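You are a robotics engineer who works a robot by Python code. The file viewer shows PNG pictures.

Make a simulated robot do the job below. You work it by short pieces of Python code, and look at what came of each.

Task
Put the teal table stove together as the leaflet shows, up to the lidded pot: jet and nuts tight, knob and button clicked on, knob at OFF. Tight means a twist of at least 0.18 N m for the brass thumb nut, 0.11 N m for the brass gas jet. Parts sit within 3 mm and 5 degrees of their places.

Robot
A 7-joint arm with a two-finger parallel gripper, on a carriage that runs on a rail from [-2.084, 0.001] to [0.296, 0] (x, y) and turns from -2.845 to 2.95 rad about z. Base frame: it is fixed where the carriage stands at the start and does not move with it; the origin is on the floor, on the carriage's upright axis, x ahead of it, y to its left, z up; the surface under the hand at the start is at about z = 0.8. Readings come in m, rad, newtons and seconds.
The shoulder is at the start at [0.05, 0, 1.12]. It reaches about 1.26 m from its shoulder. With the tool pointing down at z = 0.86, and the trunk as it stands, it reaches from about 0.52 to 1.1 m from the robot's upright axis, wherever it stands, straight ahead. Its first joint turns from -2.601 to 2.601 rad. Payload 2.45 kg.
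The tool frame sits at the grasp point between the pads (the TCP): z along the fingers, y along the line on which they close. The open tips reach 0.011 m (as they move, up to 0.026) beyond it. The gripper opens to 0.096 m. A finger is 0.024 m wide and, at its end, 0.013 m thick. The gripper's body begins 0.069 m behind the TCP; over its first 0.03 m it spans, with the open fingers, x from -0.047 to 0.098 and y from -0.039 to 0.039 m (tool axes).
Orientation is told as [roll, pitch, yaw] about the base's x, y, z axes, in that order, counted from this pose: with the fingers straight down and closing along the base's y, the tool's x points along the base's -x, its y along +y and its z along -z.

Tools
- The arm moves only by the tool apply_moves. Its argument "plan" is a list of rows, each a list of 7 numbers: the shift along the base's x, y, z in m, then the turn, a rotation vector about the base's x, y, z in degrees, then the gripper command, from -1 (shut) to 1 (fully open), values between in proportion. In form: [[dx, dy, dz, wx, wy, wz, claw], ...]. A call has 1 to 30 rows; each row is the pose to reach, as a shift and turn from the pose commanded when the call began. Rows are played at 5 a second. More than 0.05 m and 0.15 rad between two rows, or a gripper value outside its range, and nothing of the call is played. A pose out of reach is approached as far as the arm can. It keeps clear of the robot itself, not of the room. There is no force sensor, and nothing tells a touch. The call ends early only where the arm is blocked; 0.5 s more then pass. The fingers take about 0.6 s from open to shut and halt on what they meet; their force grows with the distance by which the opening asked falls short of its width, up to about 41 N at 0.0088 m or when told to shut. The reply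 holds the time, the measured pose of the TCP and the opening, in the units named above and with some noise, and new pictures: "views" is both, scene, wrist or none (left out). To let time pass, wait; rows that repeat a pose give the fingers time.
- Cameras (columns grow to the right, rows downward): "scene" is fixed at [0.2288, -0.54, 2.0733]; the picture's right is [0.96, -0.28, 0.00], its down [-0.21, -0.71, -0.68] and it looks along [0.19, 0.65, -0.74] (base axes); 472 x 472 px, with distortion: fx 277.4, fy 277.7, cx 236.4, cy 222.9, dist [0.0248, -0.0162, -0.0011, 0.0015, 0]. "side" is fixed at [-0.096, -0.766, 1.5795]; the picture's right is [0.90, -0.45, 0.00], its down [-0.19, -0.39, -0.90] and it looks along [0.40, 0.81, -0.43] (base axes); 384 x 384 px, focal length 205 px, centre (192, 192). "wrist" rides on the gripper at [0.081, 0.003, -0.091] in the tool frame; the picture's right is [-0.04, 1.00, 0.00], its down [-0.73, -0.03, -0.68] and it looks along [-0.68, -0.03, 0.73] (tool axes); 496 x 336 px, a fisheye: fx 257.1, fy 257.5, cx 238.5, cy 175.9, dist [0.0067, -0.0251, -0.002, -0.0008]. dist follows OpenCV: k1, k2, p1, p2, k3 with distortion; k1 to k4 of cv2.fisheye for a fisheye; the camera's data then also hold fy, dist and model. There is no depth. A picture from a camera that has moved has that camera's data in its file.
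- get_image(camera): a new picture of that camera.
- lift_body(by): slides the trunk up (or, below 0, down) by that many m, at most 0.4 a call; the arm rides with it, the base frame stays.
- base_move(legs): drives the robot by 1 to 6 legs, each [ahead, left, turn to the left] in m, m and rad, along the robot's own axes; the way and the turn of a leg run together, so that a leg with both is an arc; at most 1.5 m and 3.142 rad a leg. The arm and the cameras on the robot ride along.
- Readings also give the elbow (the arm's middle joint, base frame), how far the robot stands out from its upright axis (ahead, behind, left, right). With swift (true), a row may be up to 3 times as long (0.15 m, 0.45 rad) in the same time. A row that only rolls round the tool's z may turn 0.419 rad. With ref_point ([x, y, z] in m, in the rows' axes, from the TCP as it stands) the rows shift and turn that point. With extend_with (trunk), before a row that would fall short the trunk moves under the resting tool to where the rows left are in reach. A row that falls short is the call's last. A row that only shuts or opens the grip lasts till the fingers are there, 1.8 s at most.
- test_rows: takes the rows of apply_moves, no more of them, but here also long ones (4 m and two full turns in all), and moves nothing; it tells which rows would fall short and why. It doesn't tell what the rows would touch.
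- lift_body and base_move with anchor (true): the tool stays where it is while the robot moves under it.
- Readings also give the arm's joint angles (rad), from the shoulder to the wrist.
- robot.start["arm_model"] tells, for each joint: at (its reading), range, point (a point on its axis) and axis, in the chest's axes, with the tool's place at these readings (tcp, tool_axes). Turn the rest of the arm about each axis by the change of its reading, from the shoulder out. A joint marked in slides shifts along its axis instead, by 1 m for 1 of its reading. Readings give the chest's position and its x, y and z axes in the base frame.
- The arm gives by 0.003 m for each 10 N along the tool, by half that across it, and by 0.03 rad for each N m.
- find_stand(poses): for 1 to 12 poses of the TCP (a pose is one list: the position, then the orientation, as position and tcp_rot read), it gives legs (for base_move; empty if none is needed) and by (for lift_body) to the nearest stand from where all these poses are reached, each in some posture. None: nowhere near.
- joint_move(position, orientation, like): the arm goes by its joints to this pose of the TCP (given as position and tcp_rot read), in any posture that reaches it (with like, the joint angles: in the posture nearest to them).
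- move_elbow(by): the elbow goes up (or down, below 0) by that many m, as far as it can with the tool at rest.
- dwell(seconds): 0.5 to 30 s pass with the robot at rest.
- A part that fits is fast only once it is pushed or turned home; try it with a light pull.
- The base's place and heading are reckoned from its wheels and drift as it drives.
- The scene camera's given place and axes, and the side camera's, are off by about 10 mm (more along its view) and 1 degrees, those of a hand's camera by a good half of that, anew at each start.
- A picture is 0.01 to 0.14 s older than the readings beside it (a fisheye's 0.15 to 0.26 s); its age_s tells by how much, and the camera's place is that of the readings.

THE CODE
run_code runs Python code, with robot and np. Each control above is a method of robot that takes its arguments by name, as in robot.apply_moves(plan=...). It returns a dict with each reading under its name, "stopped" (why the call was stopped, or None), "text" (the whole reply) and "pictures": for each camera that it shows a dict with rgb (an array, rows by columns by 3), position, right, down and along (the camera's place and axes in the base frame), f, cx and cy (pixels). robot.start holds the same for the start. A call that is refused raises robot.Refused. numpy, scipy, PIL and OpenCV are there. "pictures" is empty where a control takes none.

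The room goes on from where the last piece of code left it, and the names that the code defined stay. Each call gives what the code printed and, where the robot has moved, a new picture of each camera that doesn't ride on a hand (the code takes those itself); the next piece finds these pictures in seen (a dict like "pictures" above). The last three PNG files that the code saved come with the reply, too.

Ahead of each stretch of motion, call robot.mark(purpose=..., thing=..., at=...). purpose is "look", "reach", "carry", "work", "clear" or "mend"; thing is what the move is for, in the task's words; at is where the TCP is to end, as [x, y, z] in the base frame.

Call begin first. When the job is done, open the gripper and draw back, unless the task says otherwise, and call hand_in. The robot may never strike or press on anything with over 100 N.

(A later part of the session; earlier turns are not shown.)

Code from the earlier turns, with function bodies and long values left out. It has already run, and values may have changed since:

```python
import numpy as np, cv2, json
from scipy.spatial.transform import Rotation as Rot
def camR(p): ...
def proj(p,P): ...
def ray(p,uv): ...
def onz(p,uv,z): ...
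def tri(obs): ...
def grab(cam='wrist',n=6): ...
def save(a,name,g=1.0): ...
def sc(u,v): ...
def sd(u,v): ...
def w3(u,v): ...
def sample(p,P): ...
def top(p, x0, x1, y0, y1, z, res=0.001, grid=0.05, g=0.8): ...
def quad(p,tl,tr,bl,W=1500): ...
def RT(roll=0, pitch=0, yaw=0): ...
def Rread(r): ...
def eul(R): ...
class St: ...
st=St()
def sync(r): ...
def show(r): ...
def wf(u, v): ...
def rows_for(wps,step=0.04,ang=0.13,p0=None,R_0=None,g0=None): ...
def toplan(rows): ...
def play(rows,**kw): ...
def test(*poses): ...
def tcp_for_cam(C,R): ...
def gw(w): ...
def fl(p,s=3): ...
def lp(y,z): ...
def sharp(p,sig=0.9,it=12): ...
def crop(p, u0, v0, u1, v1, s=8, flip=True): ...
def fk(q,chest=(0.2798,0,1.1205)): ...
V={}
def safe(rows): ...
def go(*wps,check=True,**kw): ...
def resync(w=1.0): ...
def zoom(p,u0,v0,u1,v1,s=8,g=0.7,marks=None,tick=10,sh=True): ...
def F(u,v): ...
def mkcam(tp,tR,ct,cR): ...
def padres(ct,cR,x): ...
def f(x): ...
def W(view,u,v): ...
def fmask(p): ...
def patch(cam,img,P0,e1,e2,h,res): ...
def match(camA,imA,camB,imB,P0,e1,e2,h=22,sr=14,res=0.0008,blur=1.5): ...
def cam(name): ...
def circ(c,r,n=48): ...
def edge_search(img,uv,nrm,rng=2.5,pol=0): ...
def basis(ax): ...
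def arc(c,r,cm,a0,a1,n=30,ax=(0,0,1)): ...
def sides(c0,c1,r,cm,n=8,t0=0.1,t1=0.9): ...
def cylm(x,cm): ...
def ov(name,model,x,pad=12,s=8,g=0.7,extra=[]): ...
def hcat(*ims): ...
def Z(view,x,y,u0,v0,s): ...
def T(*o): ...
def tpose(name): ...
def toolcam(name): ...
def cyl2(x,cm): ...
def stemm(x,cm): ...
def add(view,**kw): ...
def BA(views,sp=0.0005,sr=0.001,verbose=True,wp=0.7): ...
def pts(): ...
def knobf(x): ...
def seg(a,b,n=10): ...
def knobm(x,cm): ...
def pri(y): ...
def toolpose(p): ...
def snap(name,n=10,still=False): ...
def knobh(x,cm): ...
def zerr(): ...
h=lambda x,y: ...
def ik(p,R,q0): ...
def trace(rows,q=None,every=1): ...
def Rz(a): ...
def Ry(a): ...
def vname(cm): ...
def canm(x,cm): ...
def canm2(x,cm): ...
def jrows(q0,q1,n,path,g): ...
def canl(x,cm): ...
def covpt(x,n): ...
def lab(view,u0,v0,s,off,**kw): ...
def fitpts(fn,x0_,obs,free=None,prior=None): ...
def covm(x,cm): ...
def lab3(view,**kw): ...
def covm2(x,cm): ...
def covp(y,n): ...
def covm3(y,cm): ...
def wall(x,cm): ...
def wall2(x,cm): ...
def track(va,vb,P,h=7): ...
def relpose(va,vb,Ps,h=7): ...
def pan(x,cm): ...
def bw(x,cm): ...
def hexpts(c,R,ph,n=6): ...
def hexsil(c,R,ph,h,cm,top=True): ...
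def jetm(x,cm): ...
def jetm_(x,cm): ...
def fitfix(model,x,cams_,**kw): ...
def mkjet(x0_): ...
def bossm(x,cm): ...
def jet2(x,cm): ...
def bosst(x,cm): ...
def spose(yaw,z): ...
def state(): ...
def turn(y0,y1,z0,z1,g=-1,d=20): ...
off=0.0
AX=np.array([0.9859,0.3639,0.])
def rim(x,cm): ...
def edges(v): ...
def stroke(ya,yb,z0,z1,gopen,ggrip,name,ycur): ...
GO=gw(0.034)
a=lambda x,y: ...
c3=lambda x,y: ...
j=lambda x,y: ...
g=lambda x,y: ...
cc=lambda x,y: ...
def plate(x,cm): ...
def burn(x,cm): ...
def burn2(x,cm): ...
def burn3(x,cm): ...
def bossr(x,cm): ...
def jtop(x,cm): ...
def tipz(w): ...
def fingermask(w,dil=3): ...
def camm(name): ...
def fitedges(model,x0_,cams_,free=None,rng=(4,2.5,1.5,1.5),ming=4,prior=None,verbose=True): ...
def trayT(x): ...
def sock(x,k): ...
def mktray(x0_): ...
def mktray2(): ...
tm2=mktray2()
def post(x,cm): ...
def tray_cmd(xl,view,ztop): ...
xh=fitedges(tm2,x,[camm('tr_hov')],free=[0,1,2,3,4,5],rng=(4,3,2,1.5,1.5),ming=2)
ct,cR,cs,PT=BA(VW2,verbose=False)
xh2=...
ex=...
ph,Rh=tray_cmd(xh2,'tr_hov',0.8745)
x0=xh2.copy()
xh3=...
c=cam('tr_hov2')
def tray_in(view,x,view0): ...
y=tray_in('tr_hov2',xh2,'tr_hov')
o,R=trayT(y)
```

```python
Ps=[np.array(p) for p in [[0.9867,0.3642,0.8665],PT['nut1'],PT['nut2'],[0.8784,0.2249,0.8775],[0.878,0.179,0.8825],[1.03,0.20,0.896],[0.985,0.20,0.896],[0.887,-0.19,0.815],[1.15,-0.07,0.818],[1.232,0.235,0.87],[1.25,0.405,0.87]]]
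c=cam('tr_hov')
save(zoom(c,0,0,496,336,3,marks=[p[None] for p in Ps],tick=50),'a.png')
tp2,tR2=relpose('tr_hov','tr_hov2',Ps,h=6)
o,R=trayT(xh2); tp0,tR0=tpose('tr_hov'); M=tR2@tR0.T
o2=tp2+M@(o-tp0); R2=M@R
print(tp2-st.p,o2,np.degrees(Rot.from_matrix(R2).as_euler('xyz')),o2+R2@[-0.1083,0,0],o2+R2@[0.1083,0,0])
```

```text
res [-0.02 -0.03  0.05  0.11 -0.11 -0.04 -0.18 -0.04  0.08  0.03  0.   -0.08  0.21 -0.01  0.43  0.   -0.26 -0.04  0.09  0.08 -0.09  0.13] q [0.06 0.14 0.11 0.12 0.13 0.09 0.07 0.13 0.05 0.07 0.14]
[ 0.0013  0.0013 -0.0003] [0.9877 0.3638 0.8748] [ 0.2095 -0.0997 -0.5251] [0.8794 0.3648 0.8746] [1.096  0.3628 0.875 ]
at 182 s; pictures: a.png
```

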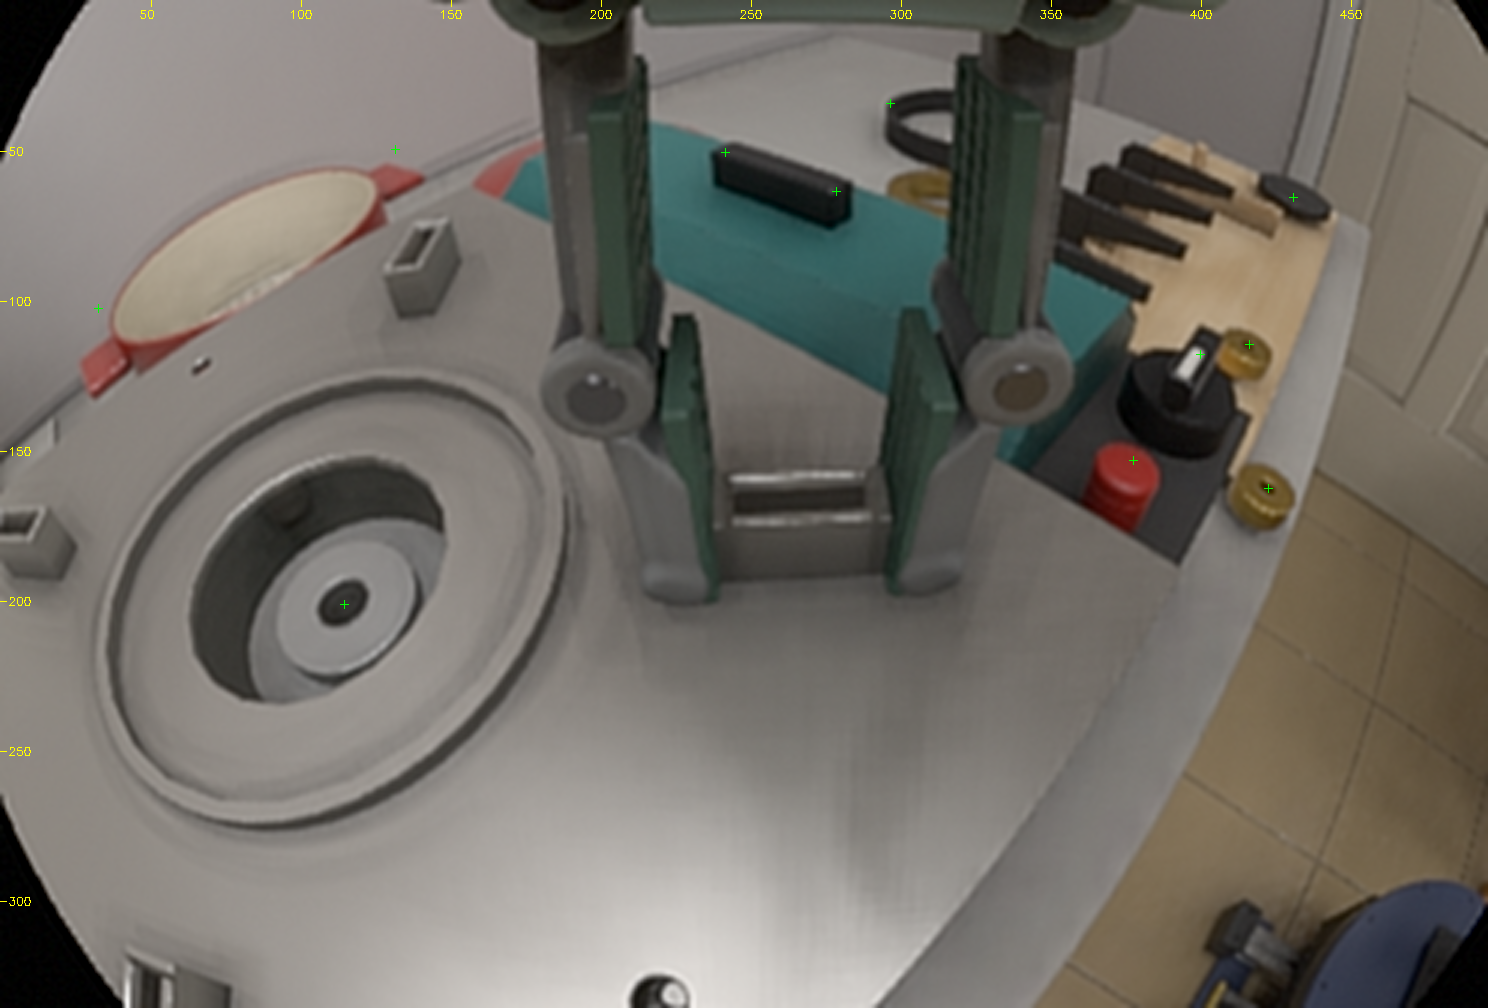

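```python
M=Rz(0.27) if Rz(0.27).shape==(3,3) else None
print(M)
cen=o2.copy(); d=np.array([-0.0009,0.0003,0])
pA=cen+M@(st.p-cen)+d; RA=M@st.R
print(pA-st.p,eul(RA))
z0=st.p[2]
go((np.r_[pA[:2],z0-0.001],RA,-1,0.004),(np.r_[pA[:2],z0-0.0075],RA,-1,0.0025)); snap('tr_in',still=True); state()
c=cam('tr_in')
save(hcat(zoom(c,200,310,240,336,14),zoom(c,55,105,155,240,6,marks=ex)),'a.png')
save(fl(sharp(V['tr_in'])),'b.png',0.7)
```

```text
[[ 1.     -0.0047  0.    ]
 [ 0.0047  1.      0.    ]
 [ 0.      0.      1.    ]]
[-0.0006 -0.      0.    ] [  0.9206   0.2018 -45.1931]
t 183.2 cmd [0.9141 0.2917 0.8958] err mm [-0.2  1.1  0.4] deg [-0.15  0.02 -0.13] grip 0.0289 q [-0.419, 1.56, 0.124, 0.124, 0.009, -1.548, 1.213] 
tr_in tool [0.9139 0.2924 0.8958] [  0.8    0.15 -45.39] - cmd mm [-0.2  0.6  0. ] [-0.12  0.05 -0.2 ]
   z 0.8962  dxyz [-0.3 -0.2  0.4] lag deg [-0.14  0.04 -0.25] q7 1.213
at 184 s; pictures: scene, side, a.png, b.png
```

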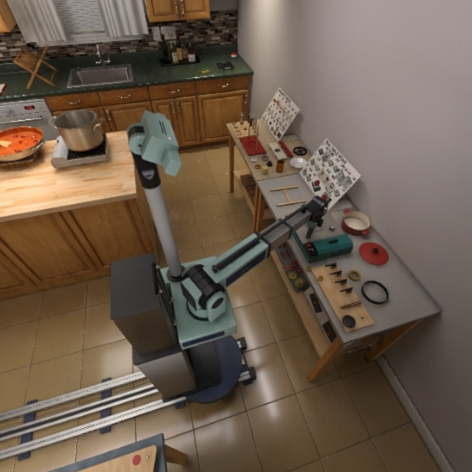

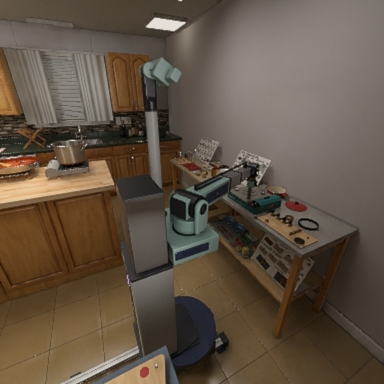

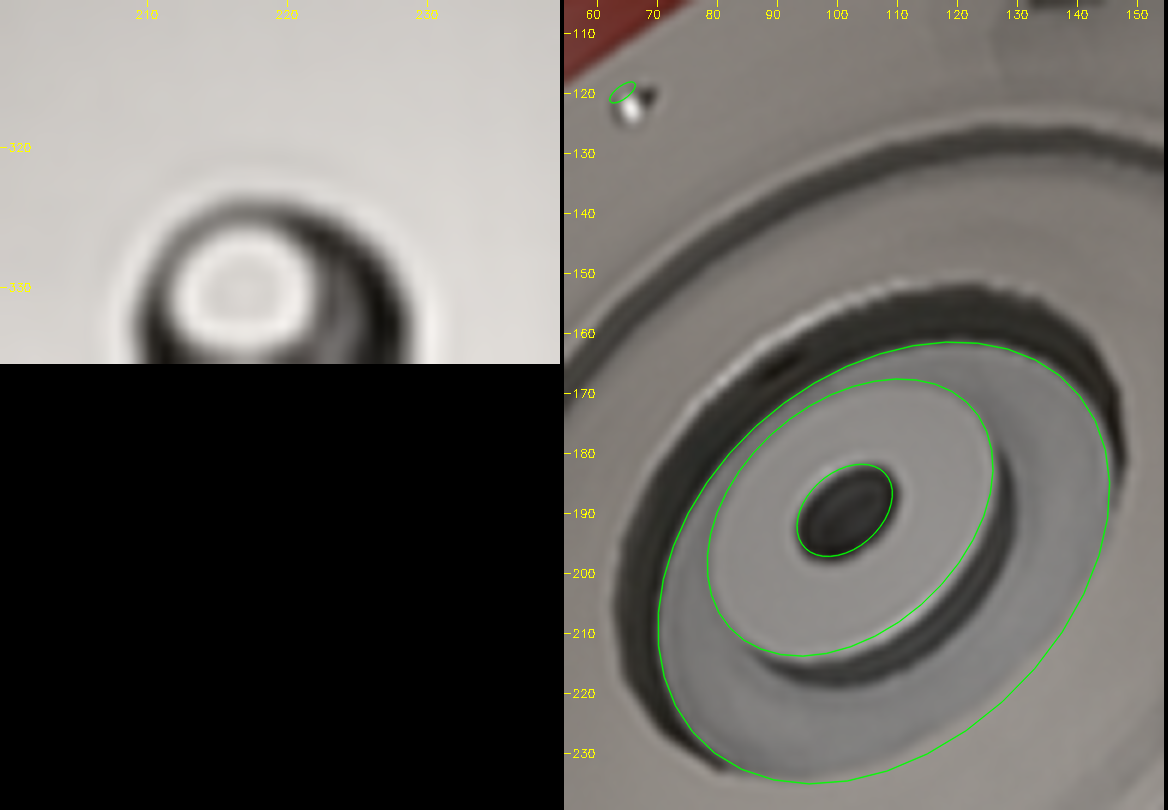

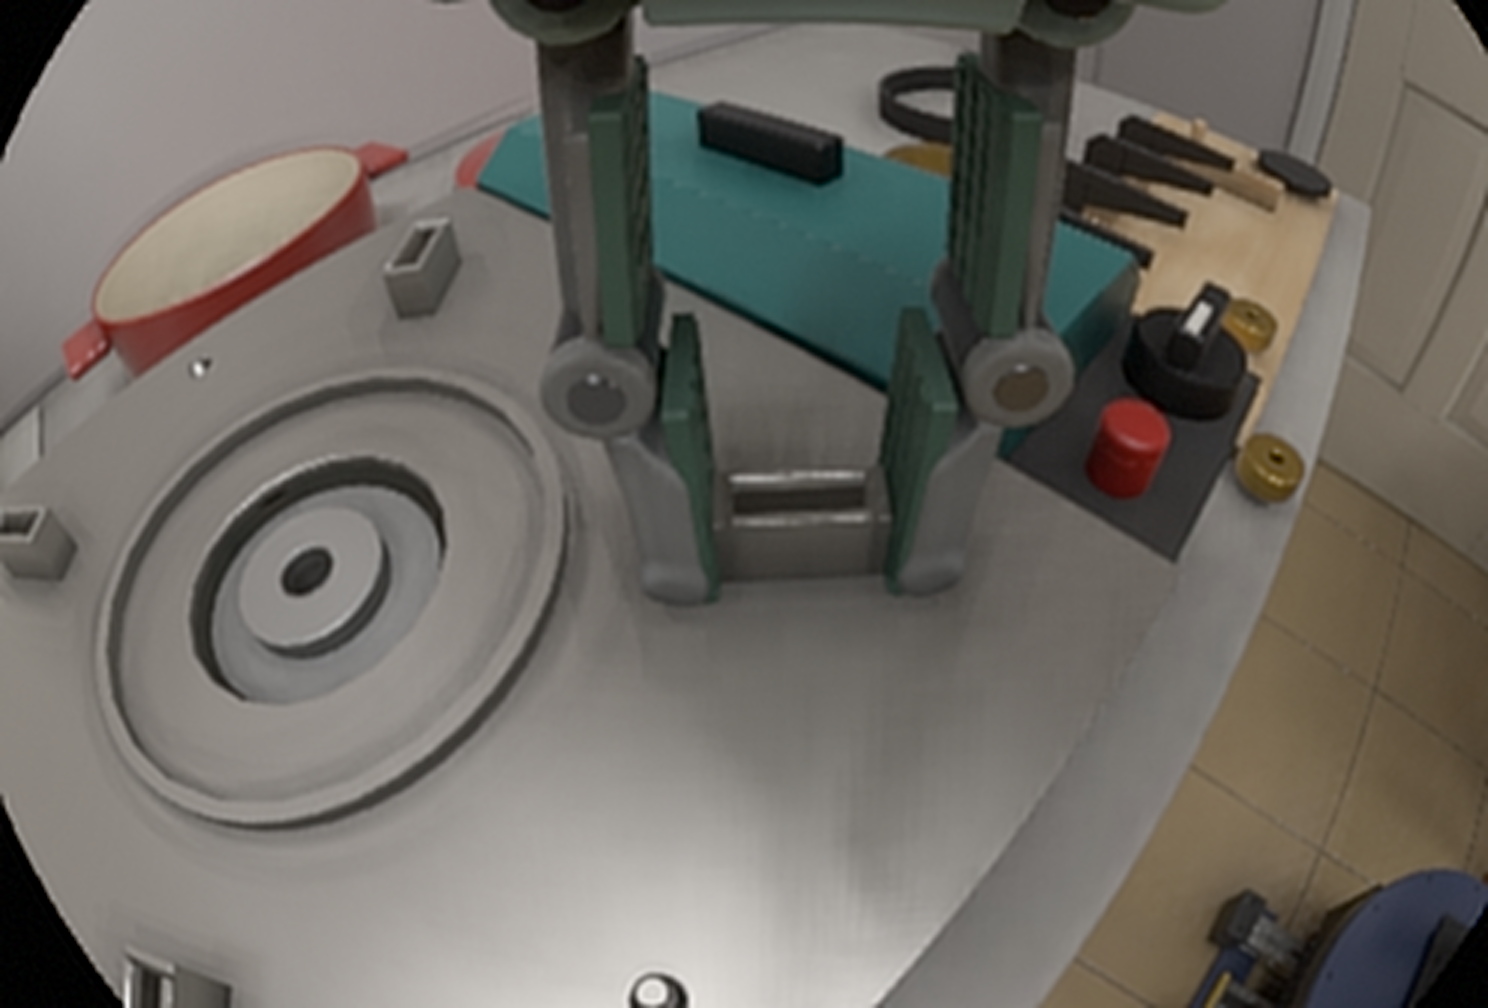

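```python
pB=st.p+[0.0006,0.0001,-0.0118]
go((pB,st.R,-1,0.004)); snap('tr_seat',still=True); state()
c=cam('tr_seat')
y=tray_in('tr_seat',xh2,'tr_hov'); print(y[:3],np.degrees(y[3:6]))
ex2=ex+[circ([0.8785,0.3646,0.856],0.0025,20),circ([1.0945,0.3638,0.856],0.0025,20)]
save(hcat(zoom(c,200,310,240,336,14,marks=ex2),zoom(c,45,100,155,240,6,marks=ex2)),'a.png')
save(fl(sharp(V['tr_seat'])),'b.png',0.7)
```

```text
t 184.7 cmd [0.9147 0.2918 0.884 ] err mm [-0.5  0.9  0.5] deg [-0.19 -0.02 -0.13] grip 0.0289 q [-0.419, 1.545, 0.126, 0.124, 0.007, -1.531, 1.215] 
tr_seat tool [0.9142 0.2922 0.8848] [  0.88   0.08 -45.46] - cmd mm [-0.6  0.4  0.8] [-0.11 -0.06 -0.26]
   z 0.8851  dxyz [-0.7 -0.3  1.1] lag deg [-0.1  -0.07 -0.33] q7 1.215
[0.9858 0.363  0.8566] [ 0.1663 -0.0804 -0.4896]
at 185 s; pictures: scene, side, a.png, b.png
```

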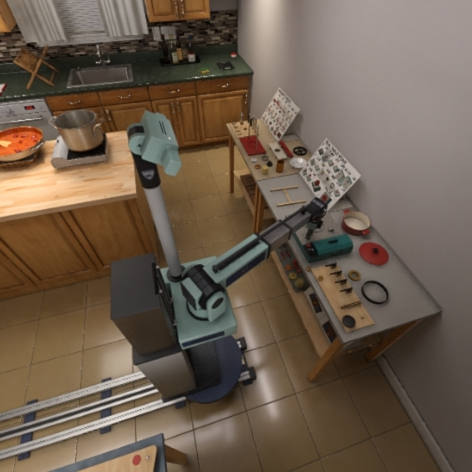

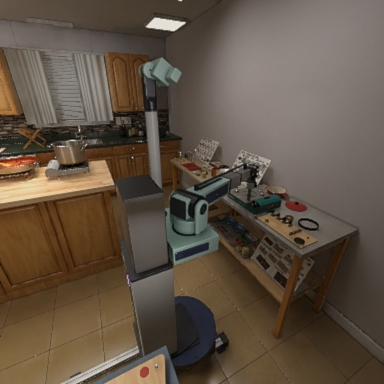

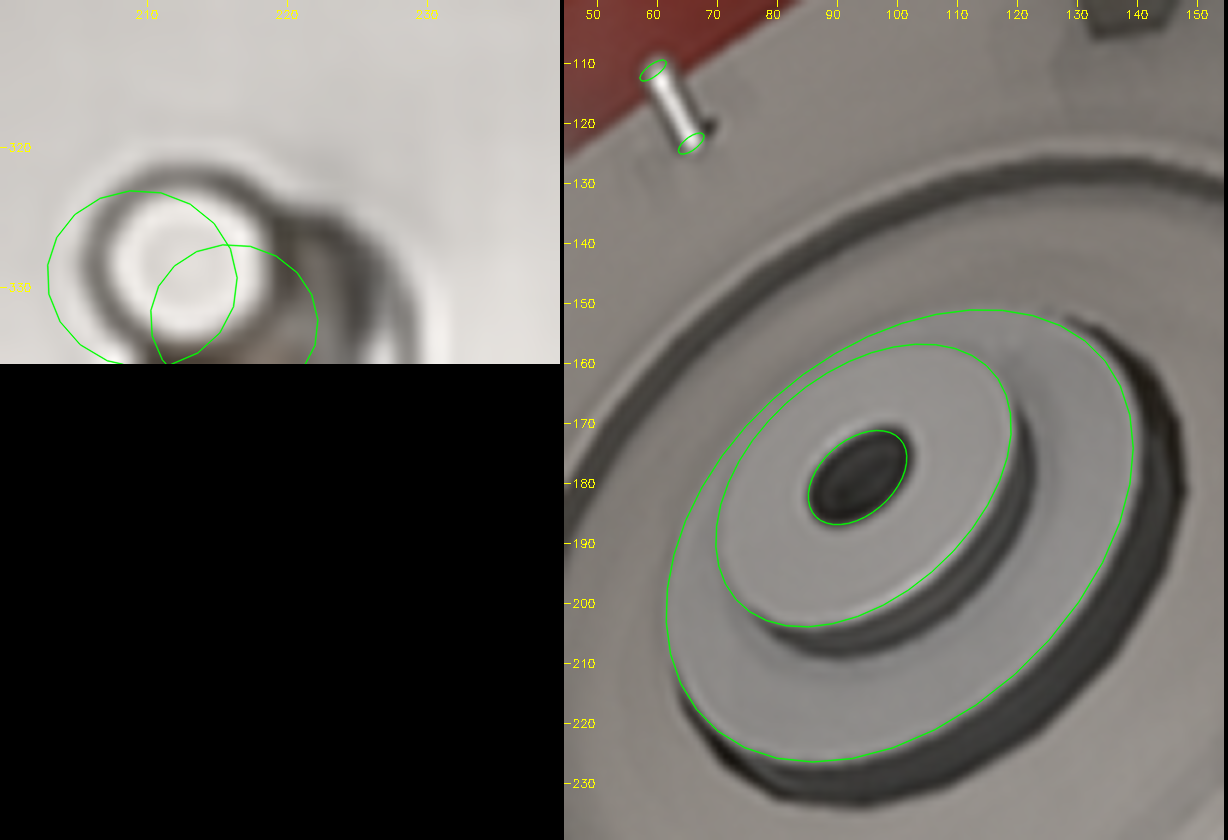

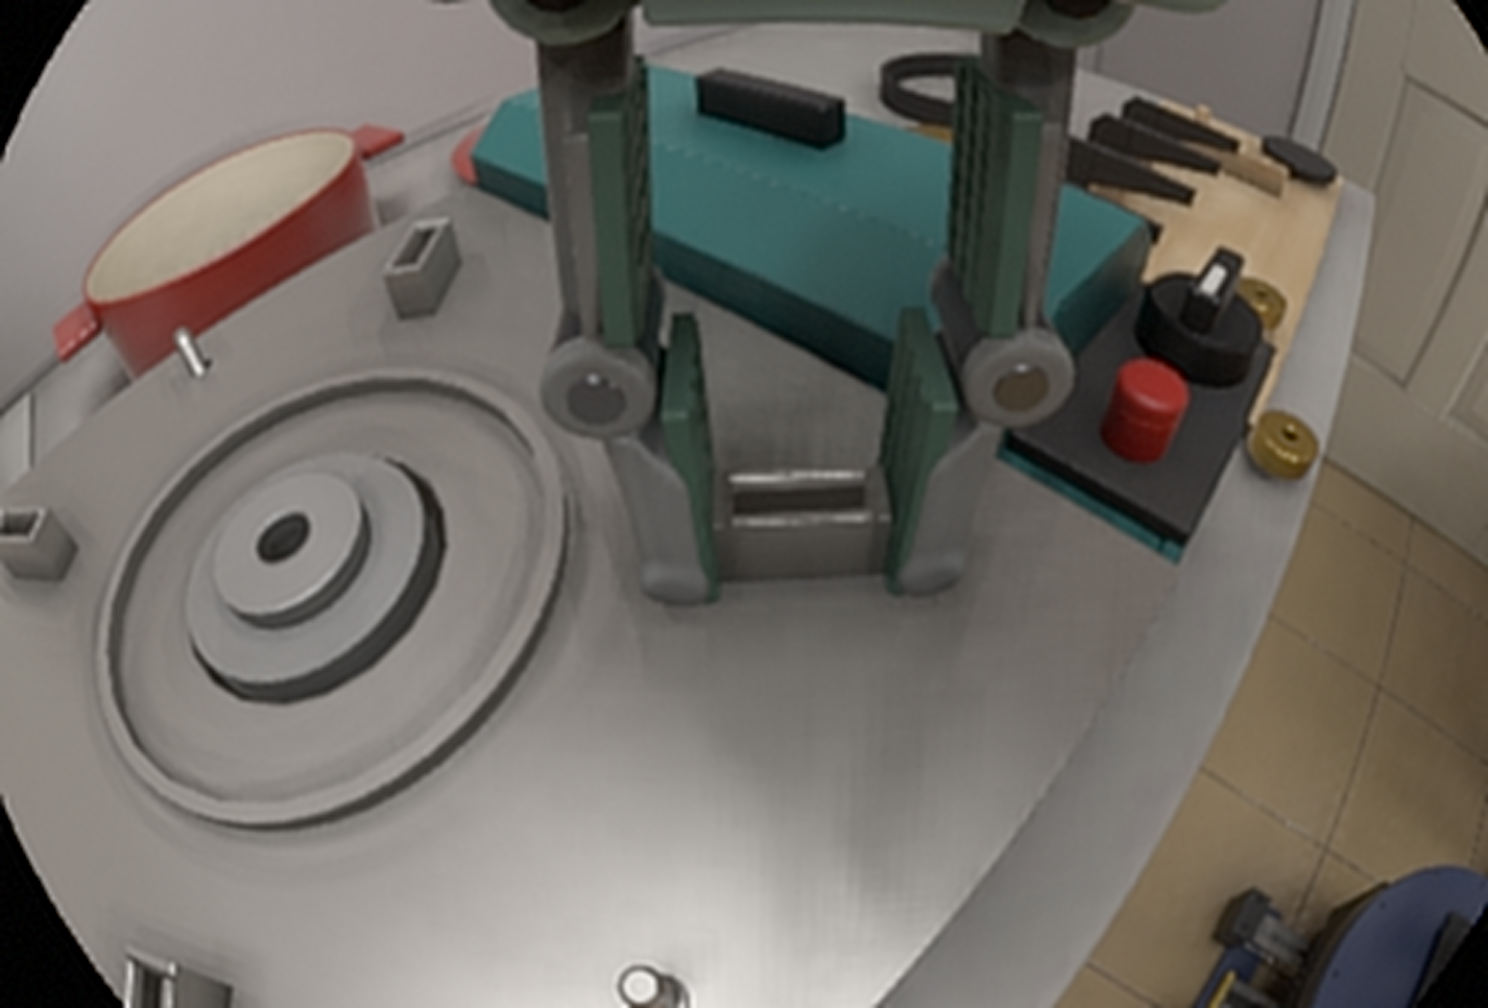

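```python
def best(P,n=6,r=0.015):
    out=[]
    for k in V:
        c=cam(k); uv=proj(c,np.array([P],float))[0]
        d=np.linalg.norm(c['position']-P)
        if 10<uv[0]<486 and 10<uv[1]<326 and (np.array(P)-c['position'])@c['along']>0:
            el=np.degrees(np.arcsin((c['position'][2]-P[2])/d)); az=np.degrees(np.arctan2(*(c['position']-P)[[1,0]]))
            out.append((round(d,3),k,k in cs,round(el),round(az),np.round([495,335]-uv).astype(int).tolist()))
    return sorted(out)[:n]
for k in ['nut1','nut2']:
    for o in best(PT[k],16): print(k,o)
def crop(view,P,r=0.02,size=300,marks=None,g=0.7):
    c=cam(view); uv=np.array([495,335])-proj(c,np.array([P],float))[0]; d=np.linalg.norm(c['position']-np.array(P)); h=int(np.ceil(r/d*257))
    u0,v0=max(0,int(uv[0])-h),max(0,int(uv[1])-h); u1,v1=min(496,int(uv[0])+h+1),min(336,int(uv[1])+h+1)
    im=zoom(c,u0,v0,u1,v1,max(1,int(size/(2*h+1))),g,marks=marks); cv2.putText(im,view,(4,im.shape[0]-6),0,0.5,(0,255,255),1); return im
def vcat(*ims):
    Wd=max(i.shape[1] for i in ims); return np.vstack([np.pad(i,((0,4),(0,Wd-i.shape[1]),(0,0))) for i in ims])
for k,f in [('nut1','a.png'),('nut2','b.png')]:
    L=[o[1] for o in best(PT[k],40)]
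    L=[v for v in L if not v.startswith(('btn_in2','btn_press','btn_pull','kn_press','kn_pull','cov_in2','cov_in3','cov_in4','jet_t','jet_s','jet_f','tr_hov2','tr_in'))][:10]
    ims=[crop(v,PT[k]-[0,0,0.006]) for v in L]
    save(vcat(hcat(*ims[:5]),hcat(*ims[5:])),f)
```

```text
nut1 (np.float64(0.141), 'kn_grip', False, 34, 172, [160, 232])
nut1 (np.float64(0.161), 'btn_grip', True, 37, -127, [73, 183])
nut1 (np.float64(0.161), 'kn_hov', True, 40, 173, [172, 248])
nut1 (np.float64(0.203), 'C', True, 46, -116, [79, 242])
nut1 (np.float64(0.206), 'sh_grip', False, 37, -96, [15, 274])
nut1 (np.float64(0.229), 'B', True, 55, 104, [415, 282])
nut1 (np.float64(0.233), 'sh_pre', True, 45, -101, [52, 280])
nut1 (np.float64(0.249), 'btn_press', False, 36, 113, [465, 200])
nut1 (np.float64(0.25), 'btn_pull', False, 37, 114, [464, 201])
nut1 (np.float64(0.251), 'btn_in2', False, 37, 113, [463, 202])
nut1 (np.float64(0.256), 'btn_in', True, 38, 113, [461, 209])
nut1 (np.float64(0.261), 'btn_hov', True, 40, 114, [450, 214])
nut1 (np.float64(0.282), 'jet_grip', True, 18, -5, [19, 113])
nut1 (np.float64(0.341), 'tr_seat', False, 25, 92, [419, 97])
nut1 (np.float64(0.346), 'tr_in', False, 27, 92, [416, 104])
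nut1 (np.float64(0.35), 'tr_hov2', False, 28, 92, [416, 109])
nut2 (np.float64(0.174), 'kn_press', False, 76, -45, [207, 307])
nut2 (np.float64(0.175), 'kn_pull', False, 76, -46, [209, 307])
nut2 (np.float64(0.198), 'btn_press', False, 52, 113, [411, 254])
nut2 (np.float64(0.199), 'btn_pull', False, 52, 113, [410, 254])
nut2 (np.float64(0.2), 'btn_in2', False, 53, 113, [409, 256])
nut2 (np.float64(0.206), 'kn_hov2', True, 78, -44, [216, 316])
nut2 (np.float64(0.207), 'btn_in', True, 54, 112, [407, 262])
nut2 (np.float64(0.207), 'kn_done', False, 79, -46, [217, 317])
nut2 (np.float64(0.213), 'btn_hov', True, 56, 114, [395, 266])
nut2 (np.float64(0.254), 'C', True, 38, -99, [20, 268])
nut2 (np.float64(0.282), 'tr_seat', False, 33, 85, [428, 144])
nut2 (np.float64(0.289), 'tr_in', False, 35, 85, [424, 152])
nut2 (np.float64(0.294), 'tr_hov2', False, 36, 85, [423, 157])
nut2 (np.float64(0.298), 'tr_hov', True, 37, 85, [422, 162])
nut2 (np.float64(0.329), 'jet_grip', True, 17, -18, [63, 75])
nut2 (np.float64(0.357), 'jet_f1', False, 19, 71, [456, 88])
at 185 s; pictures: a.png, b.png
```

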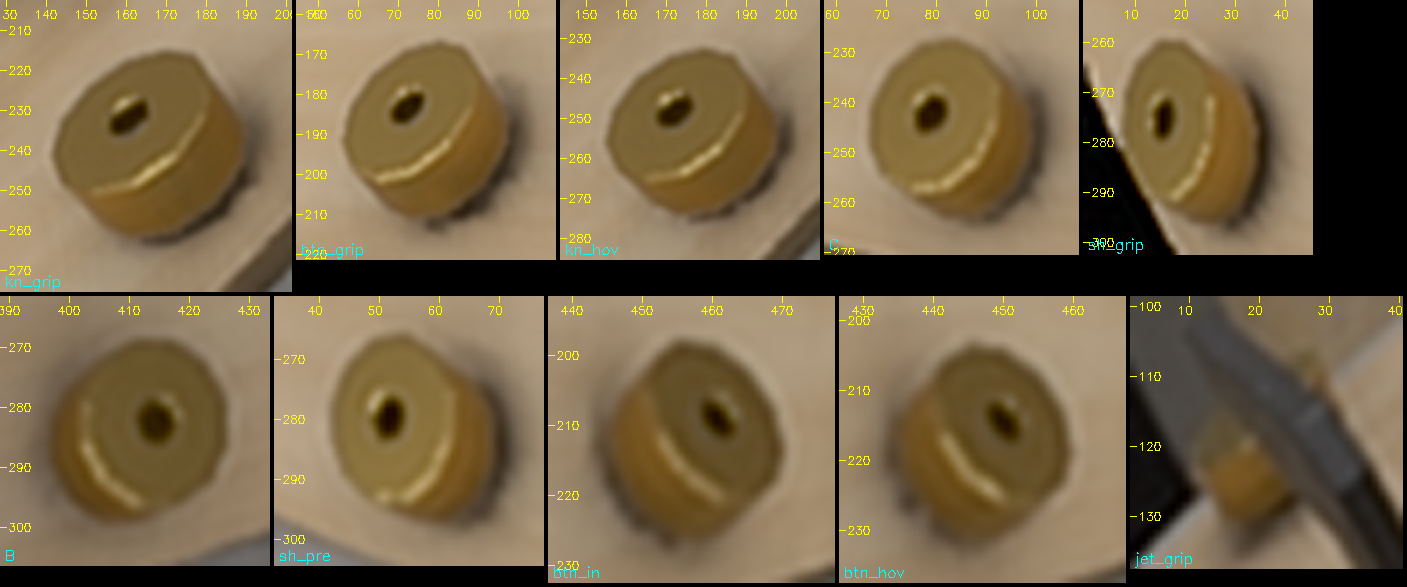

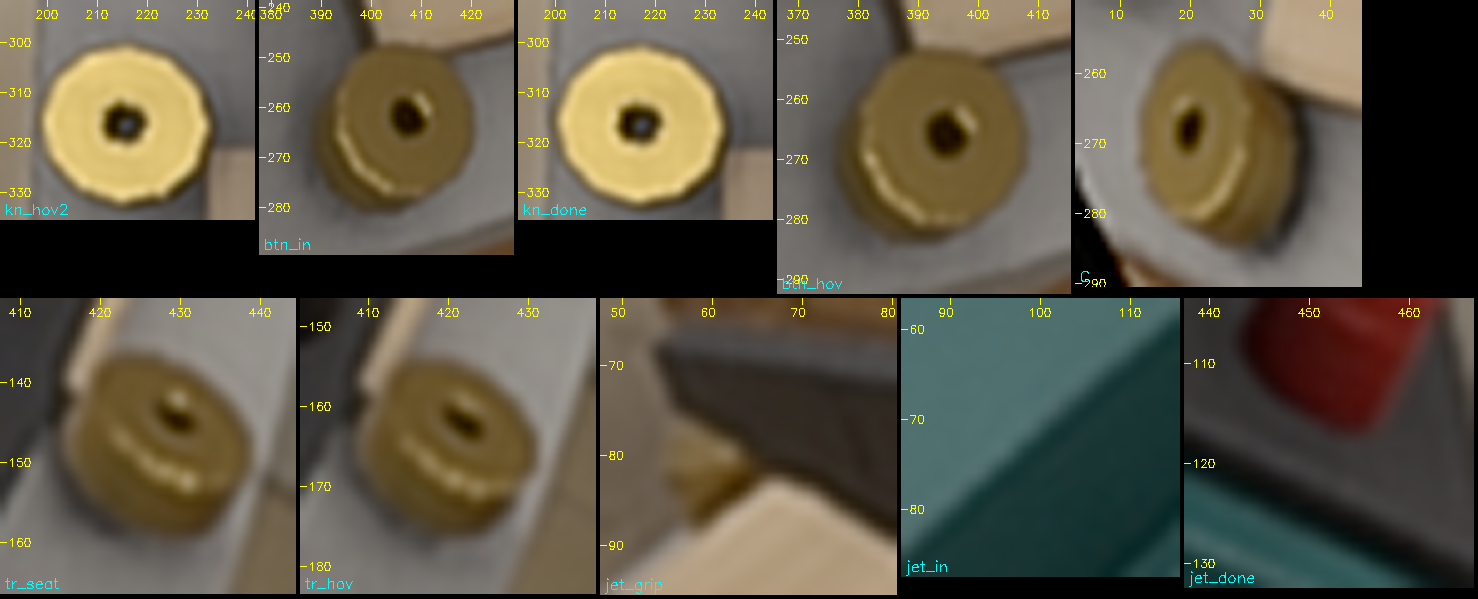

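```python
def nutm(x,c,bottom=True,inner=True):
    cx,cy,zt,Rc,ph,h=x[:6]
    az=np.arctan2(c['position'][1]-cy,c['position'][0]-cx); L=[]
    for k in range(12):
        a0=ph+k*np.pi/6; a1=a0+np.pi/6; am=(a0+a1)/2
        A_=np.array([cx+Rc*np.cos(a0),cy+Rc*np.sin(a0),zt]); B_=np.array([cx+Rc*np.cos(a1),cy+Rc*np.sin(a1),zt])
        f=np.cos(am-NAZ.setdefault(id(c),az))
        if f<-0.1: L.append(seg(A_+(B_-A_)*.12,B_+(A_-B_)*.12,5))
        elif f>0.3 and bottom: L.append(seg(A_+(B_-A_)*.12,B_+(A_-B_)*.12,5)-[0,0,h])
    return L
NAZ={}
def nutm_(x,c):
    # fixed facet choice per camera
    key=tuple(np.round(c['position'],4)); 
    if key not in NAZ:
        az=np.arctan2(c['position'][1]-x[1],c['position'][0]-x[0]); NAZ[key]=[np.cos(x[4]+k*np.pi/6+np.pi/12-az) for k in range(12)]
    cx,cy,zt,Rc,ph,h=x[:6]; L=[]
    for k,f in enumerate(NAZ[key]):
        a0=ph+k*np.pi/6; a1=a0+np.pi/6
        A_=np.array([cx+Rc*np.cos(a0),cy+Rc*np.sin(a0),zt]); B_=np.array([cx+Rc*np.cos(a1),cy+Rc*np.sin(a1),zt])
        S=seg(A_+(B_-A_)*.12,B_+(A_-B_)*.12,5)
        if f<-0.1: L.append(S)
        elif f>0.3: L.append(S-[0,0,h])
    return L
res={}
for nm,vs,P in [('nut1',['btn_grip','kn_hov','C','B','sh_pre','btn_hov'],PT['nut1']),('nut2',['kn_hov2','btn_in','btn_hov','tr_hov','C'],PT['nut2'])]:
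    for ph in [0,10,20]:
        NAZ={}
        x=fitedges(nutm_,[P[0],P[1],P[2],0.0128,np.radians(ph),0.012],[cam(v) for v in vs],rng=(2,1.5,1.2))
        print(nm,np.degrees(x[4])); res[nm,ph]=x
NAZ={}; x=res['nut1',10]; ims=[crop(v,PT['nut1']-[0,0,0.006],marks=nutm_(x,cam(v)),size=380) for v in ['btn_grip','kn_hov','C','B']]
NAZ={}; x=res['nut2',10]; ims2=[crop(v,PT['nut2']-[0,0,0.006],marks=nutm_(x,cam(v)),size=380) for v in ['kn_hov2','btn_in','tr_hov','C']]
save(vcat(hcat(*ims),hcat(*ims2)),'a.png')
```

```text
fit [ 0.8713  0.0497  0.821   0.0128 -0.0102  0.0143] med res px 0.29 n 320
nut1 -0.5866446260513231
fit [0.8714 0.0496 0.821  0.0128 0.0539 0.0143] med res px 0.32 n 315
nut1 3.0888965594206277
fit [0.8713 0.0497 0.8208 0.013  0.3728 0.0138] med res px 0.30 n 320
nut1 21.358289791468238
fit [ 0.8394  0.1226  0.8133  0.0126 -0.0254  0.0114] med res px 0.24 n 270
nut2 -1.4538409088838484
fit [0.8394 0.1226 0.8135 0.0124 0.0531 0.0122] med res px 0.29 n 255
nut2 3.0400514328772346
fit [0.8394 0.1226 0.8134 0.0125 0.4614 0.0114] med res px 0.26 n 265
nut2 26.43872341606266
at 185 s; pictures: a.png
```

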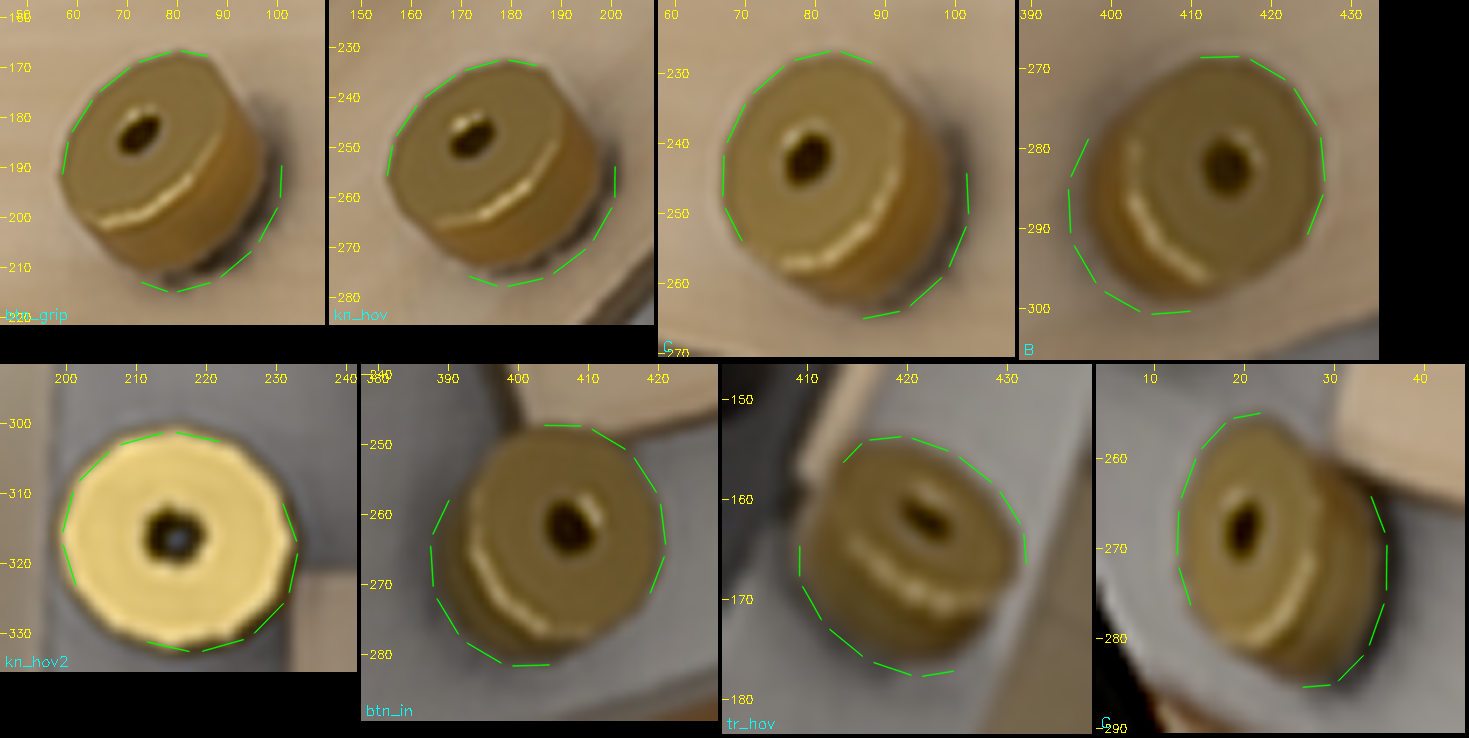

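```python
def profile(view,P,r0=0.0125,dr=0.0022,n=180):
    c=cam(view); a=np.linspace(0,2*np.pi,n,endpoint=False); rr=np.linspace(r0-dr,r0+dr,45)
    Pw=np.stack([P[0]+np.outer(np.cos(a),rr),P[1]+np.outer(np.sin(a),rr),np.full((n,45),P[2])],-1)
    im=sample(c,Pw); 
    s=(im[...,0]-im[...,2])/(im.sum(-1)+1)+im.mean(-1)/600
    from scipy.ndimage import gaussian_filter1d
    g=np.abs(gaussian_filter1d(s,3,axis=1,order=1)); w=np.maximum(g-0.6*g.max(1,keepdims=True),0); r=(w*rr).sum(1)/w.sum(1)
    az=np.arctan2(c['position'][1]-P[1],c['position'][0]-P[0])
    return a,r,az
for v,P,full in [('kn_hov2',[0.8394,0.1226,0.8134],1),('kn_done',[0.8394,0.1226,0.8134],1),('kn_press',[0.8394,0.1226,0.8134],1),('btn_in',[0.8394,0.1226,0.8134],0),('btn_press',[0.8394,0.1226,0.8134],0),('kn_grip',[0.8713,0.0497,0.821],0),('kn_hov',[0.8713,0.0497,0.821],0),('btn_grip',[0.8713,0.0497,0.821],0),('C',[0.8713,0.0497,0.821],0),('B',[0.8713,0.0497,0.821],0)]:
    a,r,az=profile(v,np.array(P)); ok=np.ones(len(a),bool) if full else np.cos(a-az)<0.05
    A_=np.c_[np.ones(len(a)),np.cos(a),np.sin(a),np.cos(2*a),np.sin(2*a),np.cos(12*a),np.sin(12*a)][ok]
    k=np.linalg.lstsq(A_,r[ok],rcond=None)[0]
    print(v,'r %.4f'%k[0],'amp mm %.2f'%(1000*np.hypot(k[5],k[6])),'vertex at %.1f'%(np.degrees(np.arctan2(k[6],k[5]))/12%30))
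print(AX,off,GO)
```

```text
kn_hov2 r 0.0131 amp mm 0.07 vertex at 28.1
kn_done r 0.0131 amp mm 0.08 vertex at 28.0
kn_press r 0.0129 amp mm 0.08 vertex at 28.3
btn_in r 0.0143 amp mm 0.09 vertex at 17.3
btn_press r 0.0139 amp mm 0.07 vertex at 20.6
kn_grip r 0.0120 amp mm 0.08 vertex at 27.5
kn_hov r 0.0120 amp mm 0.12 vertex at 29.0
btn_grip r 0.0120 amp mm 0.12 vertex at 1.1
C r 0.0119 amp mm 0.09 vertex at 0.0
B r 0.0120 amp mm 0.13 vertex at 0.3
[0.9859 0.3639 0.    ] 0.0 -0.29166666666666663
at 185 s; pictures: none, as the robot has not moved
```

```python
N2=np.array([0.8394,0.1226,0.8134]); N1=np.array([0.8713,0.0497,0.821])
robot.mark(purpose='clear',thing='top plate',at=[float(st.p[0]),float(st.p[1]),0.92])
gN=gw(0.038)
go((None,None,gN)); 
go((st.p+[0,0,0.03],RT(0,0,-42),gN,0.02))
snap('tr_done')
pg=np.r_[N2[:2],0.8335]
robot.mark(purpose='reach',thing='brass thumb nut',at=list(map(float,pg)))
go(([0.900,0.262,0.938],RT(0,0,-24),gN),([0.852,0.150,0.938],RT(0,0,16),gN),([0.8394,0.1226,0.905],RT(0,0,36),gN),([0.8394,0.1226,0.86],RT(0,0,44),gN,0.025),(pg,RT(0,0,44),gN,0.01),ang=0.145)
snap('n2_pre',still=True); state()
save(fl(sharp(V['tr_done'])),'a.png',0.7)
save(fl(sharp(V['n2_pre'])),'b.png',0.7)
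```

```text
t 186.5 cmd [0.9147 0.2918 0.884 ] err mm [ 0.3  0.7 -0. ] deg [-0.23  0.02  0.27] grip 0.0385 q [-0.421, 1.543, 0.126, 0.126, 0.007, -1.531, 1.206] 
t 187.4 cmd [0.9147 0.2918 0.914 ] err mm [-0.1  1.  -0.2] deg [-0.08 -0.   -0.06] grip 0.0385 q [-0.422, 1.585, 0.126, 0.126, -0.002, -1.587, 1.157] 
tr_done tool [0.9147 0.2924 0.9136] [ -0.08  -0.05 -42.1 ] - cmd mm [-0.1  0.5 -0.4] [-0.1   0.01 -0.1 ]
t 191.1 cmd [0.8394 0.1226 0.8335] err mm [0.1 0.3 0.6] deg [ 0.08  0.08 -0.05] grip 0.0385 q [-0.209, 1.452, 0.066, 0.066, 0.0, -1.456, -0.557] 
n2_pre tool [0.8396 0.1232 0.8336] [ 0.11  0.08 43.85] - cmd mm [0.2 0.6 0.1] [ 0.02  0.14 -0.15]
   z 0.8338  dxyz [ 0.1 -0.2  0.3] lag deg [-0.01  0.17 -0.17] q7 -0.555
at 192 s; pictures: scene, side, a.png, b.png
```

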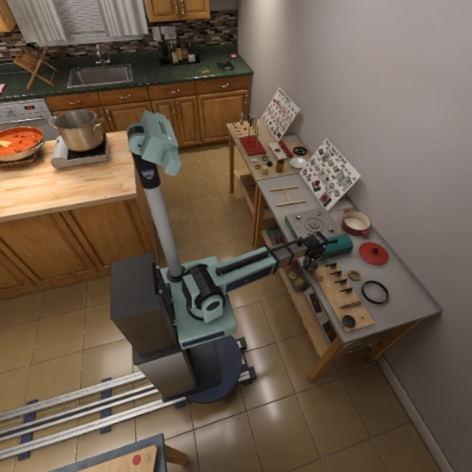

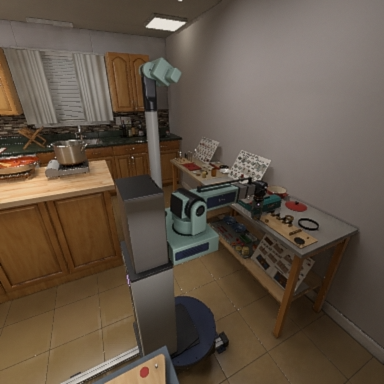

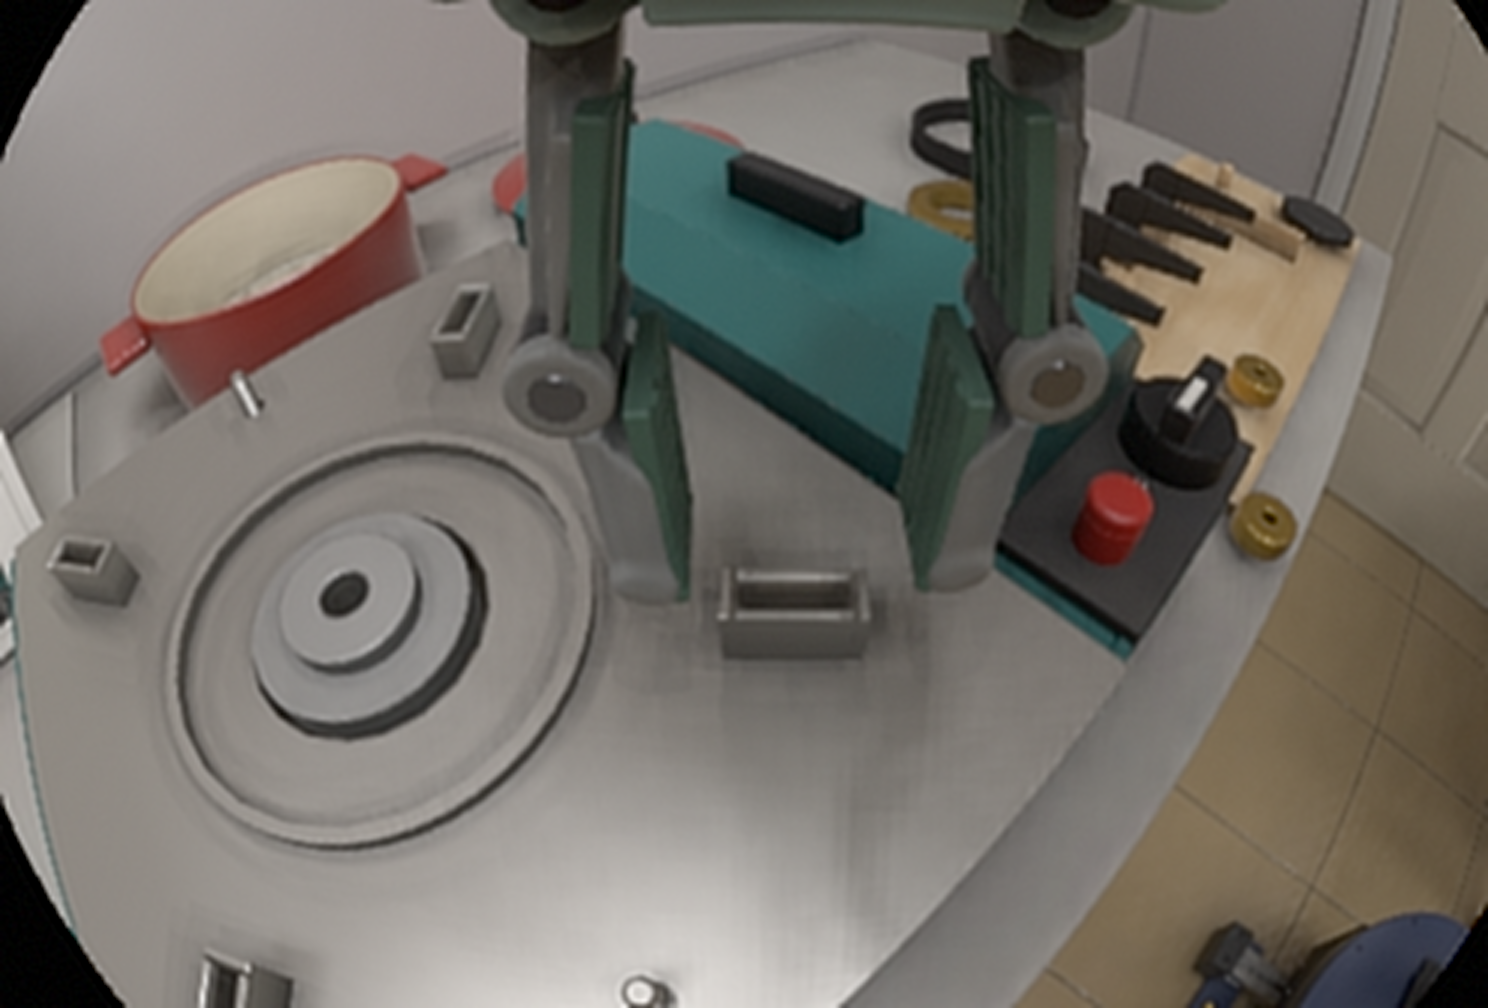

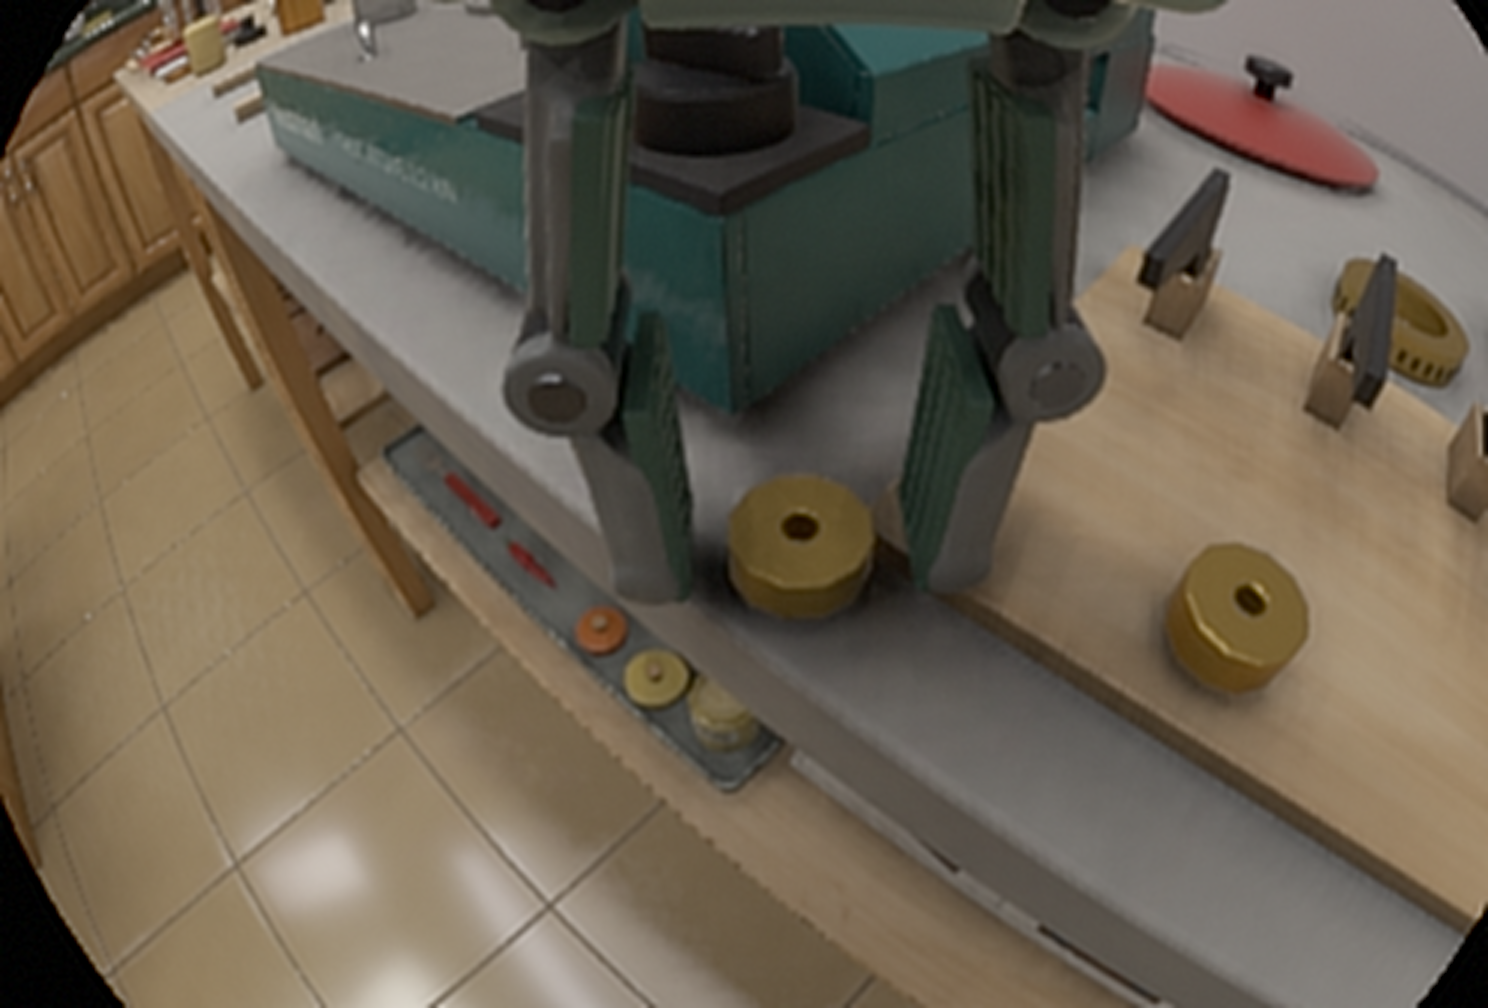

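```python
go((None,None,-1)); snap('n2_grip',still=False)
print(st.r['grip_width'])
SF=np.array([0.8787,0.3648,0.8705]); SR=np.array([1.0945,0.3638,0.8705])
# nut in the hand
c=camm('n2_grip'); NAZ={}
x=fitedges(nutm_,[N2[0],N2[1],0.8134,0.0125,np.radians(-1),0.0105],[c],free=[0,1,3,5],rng=(2,1.5,1.2))
tp,tR=tpose('n2_grip'); print('in tool',tR.T@(x[:3]-tp))
NAZ={}
save(crop('n2_grip',N2-[0,0,0.004],r=0.022,size=800,marks=nutm_(x,c)+[circ(x[:3],0.003,24)]),'a.png')
```

```text
t 192.2 cmd [0.8394 0.1226 0.8335] err mm [0.5 0.8 0. ] deg [ 0.    0.   -0.05] grip 0.0252 q [-0.209, 1.454, 0.066, 0.066, 0.0, -1.456, -0.555] 
n2_grip tool [0.8397 0.123  0.834 ] [ 0.02  0.08 43.85] - cmd mm [0.3 0.4 0.5] [-0.04  0.08 -0.15]
0.0252
fit [ 0.8389  0.1221  0.8134  0.0132 -0.0175  0.0085] med res px 0.07 n 31
in tool [ 0.0012 -0.      0.0206]
at 192 s; pictures: scene, side, a.png
```

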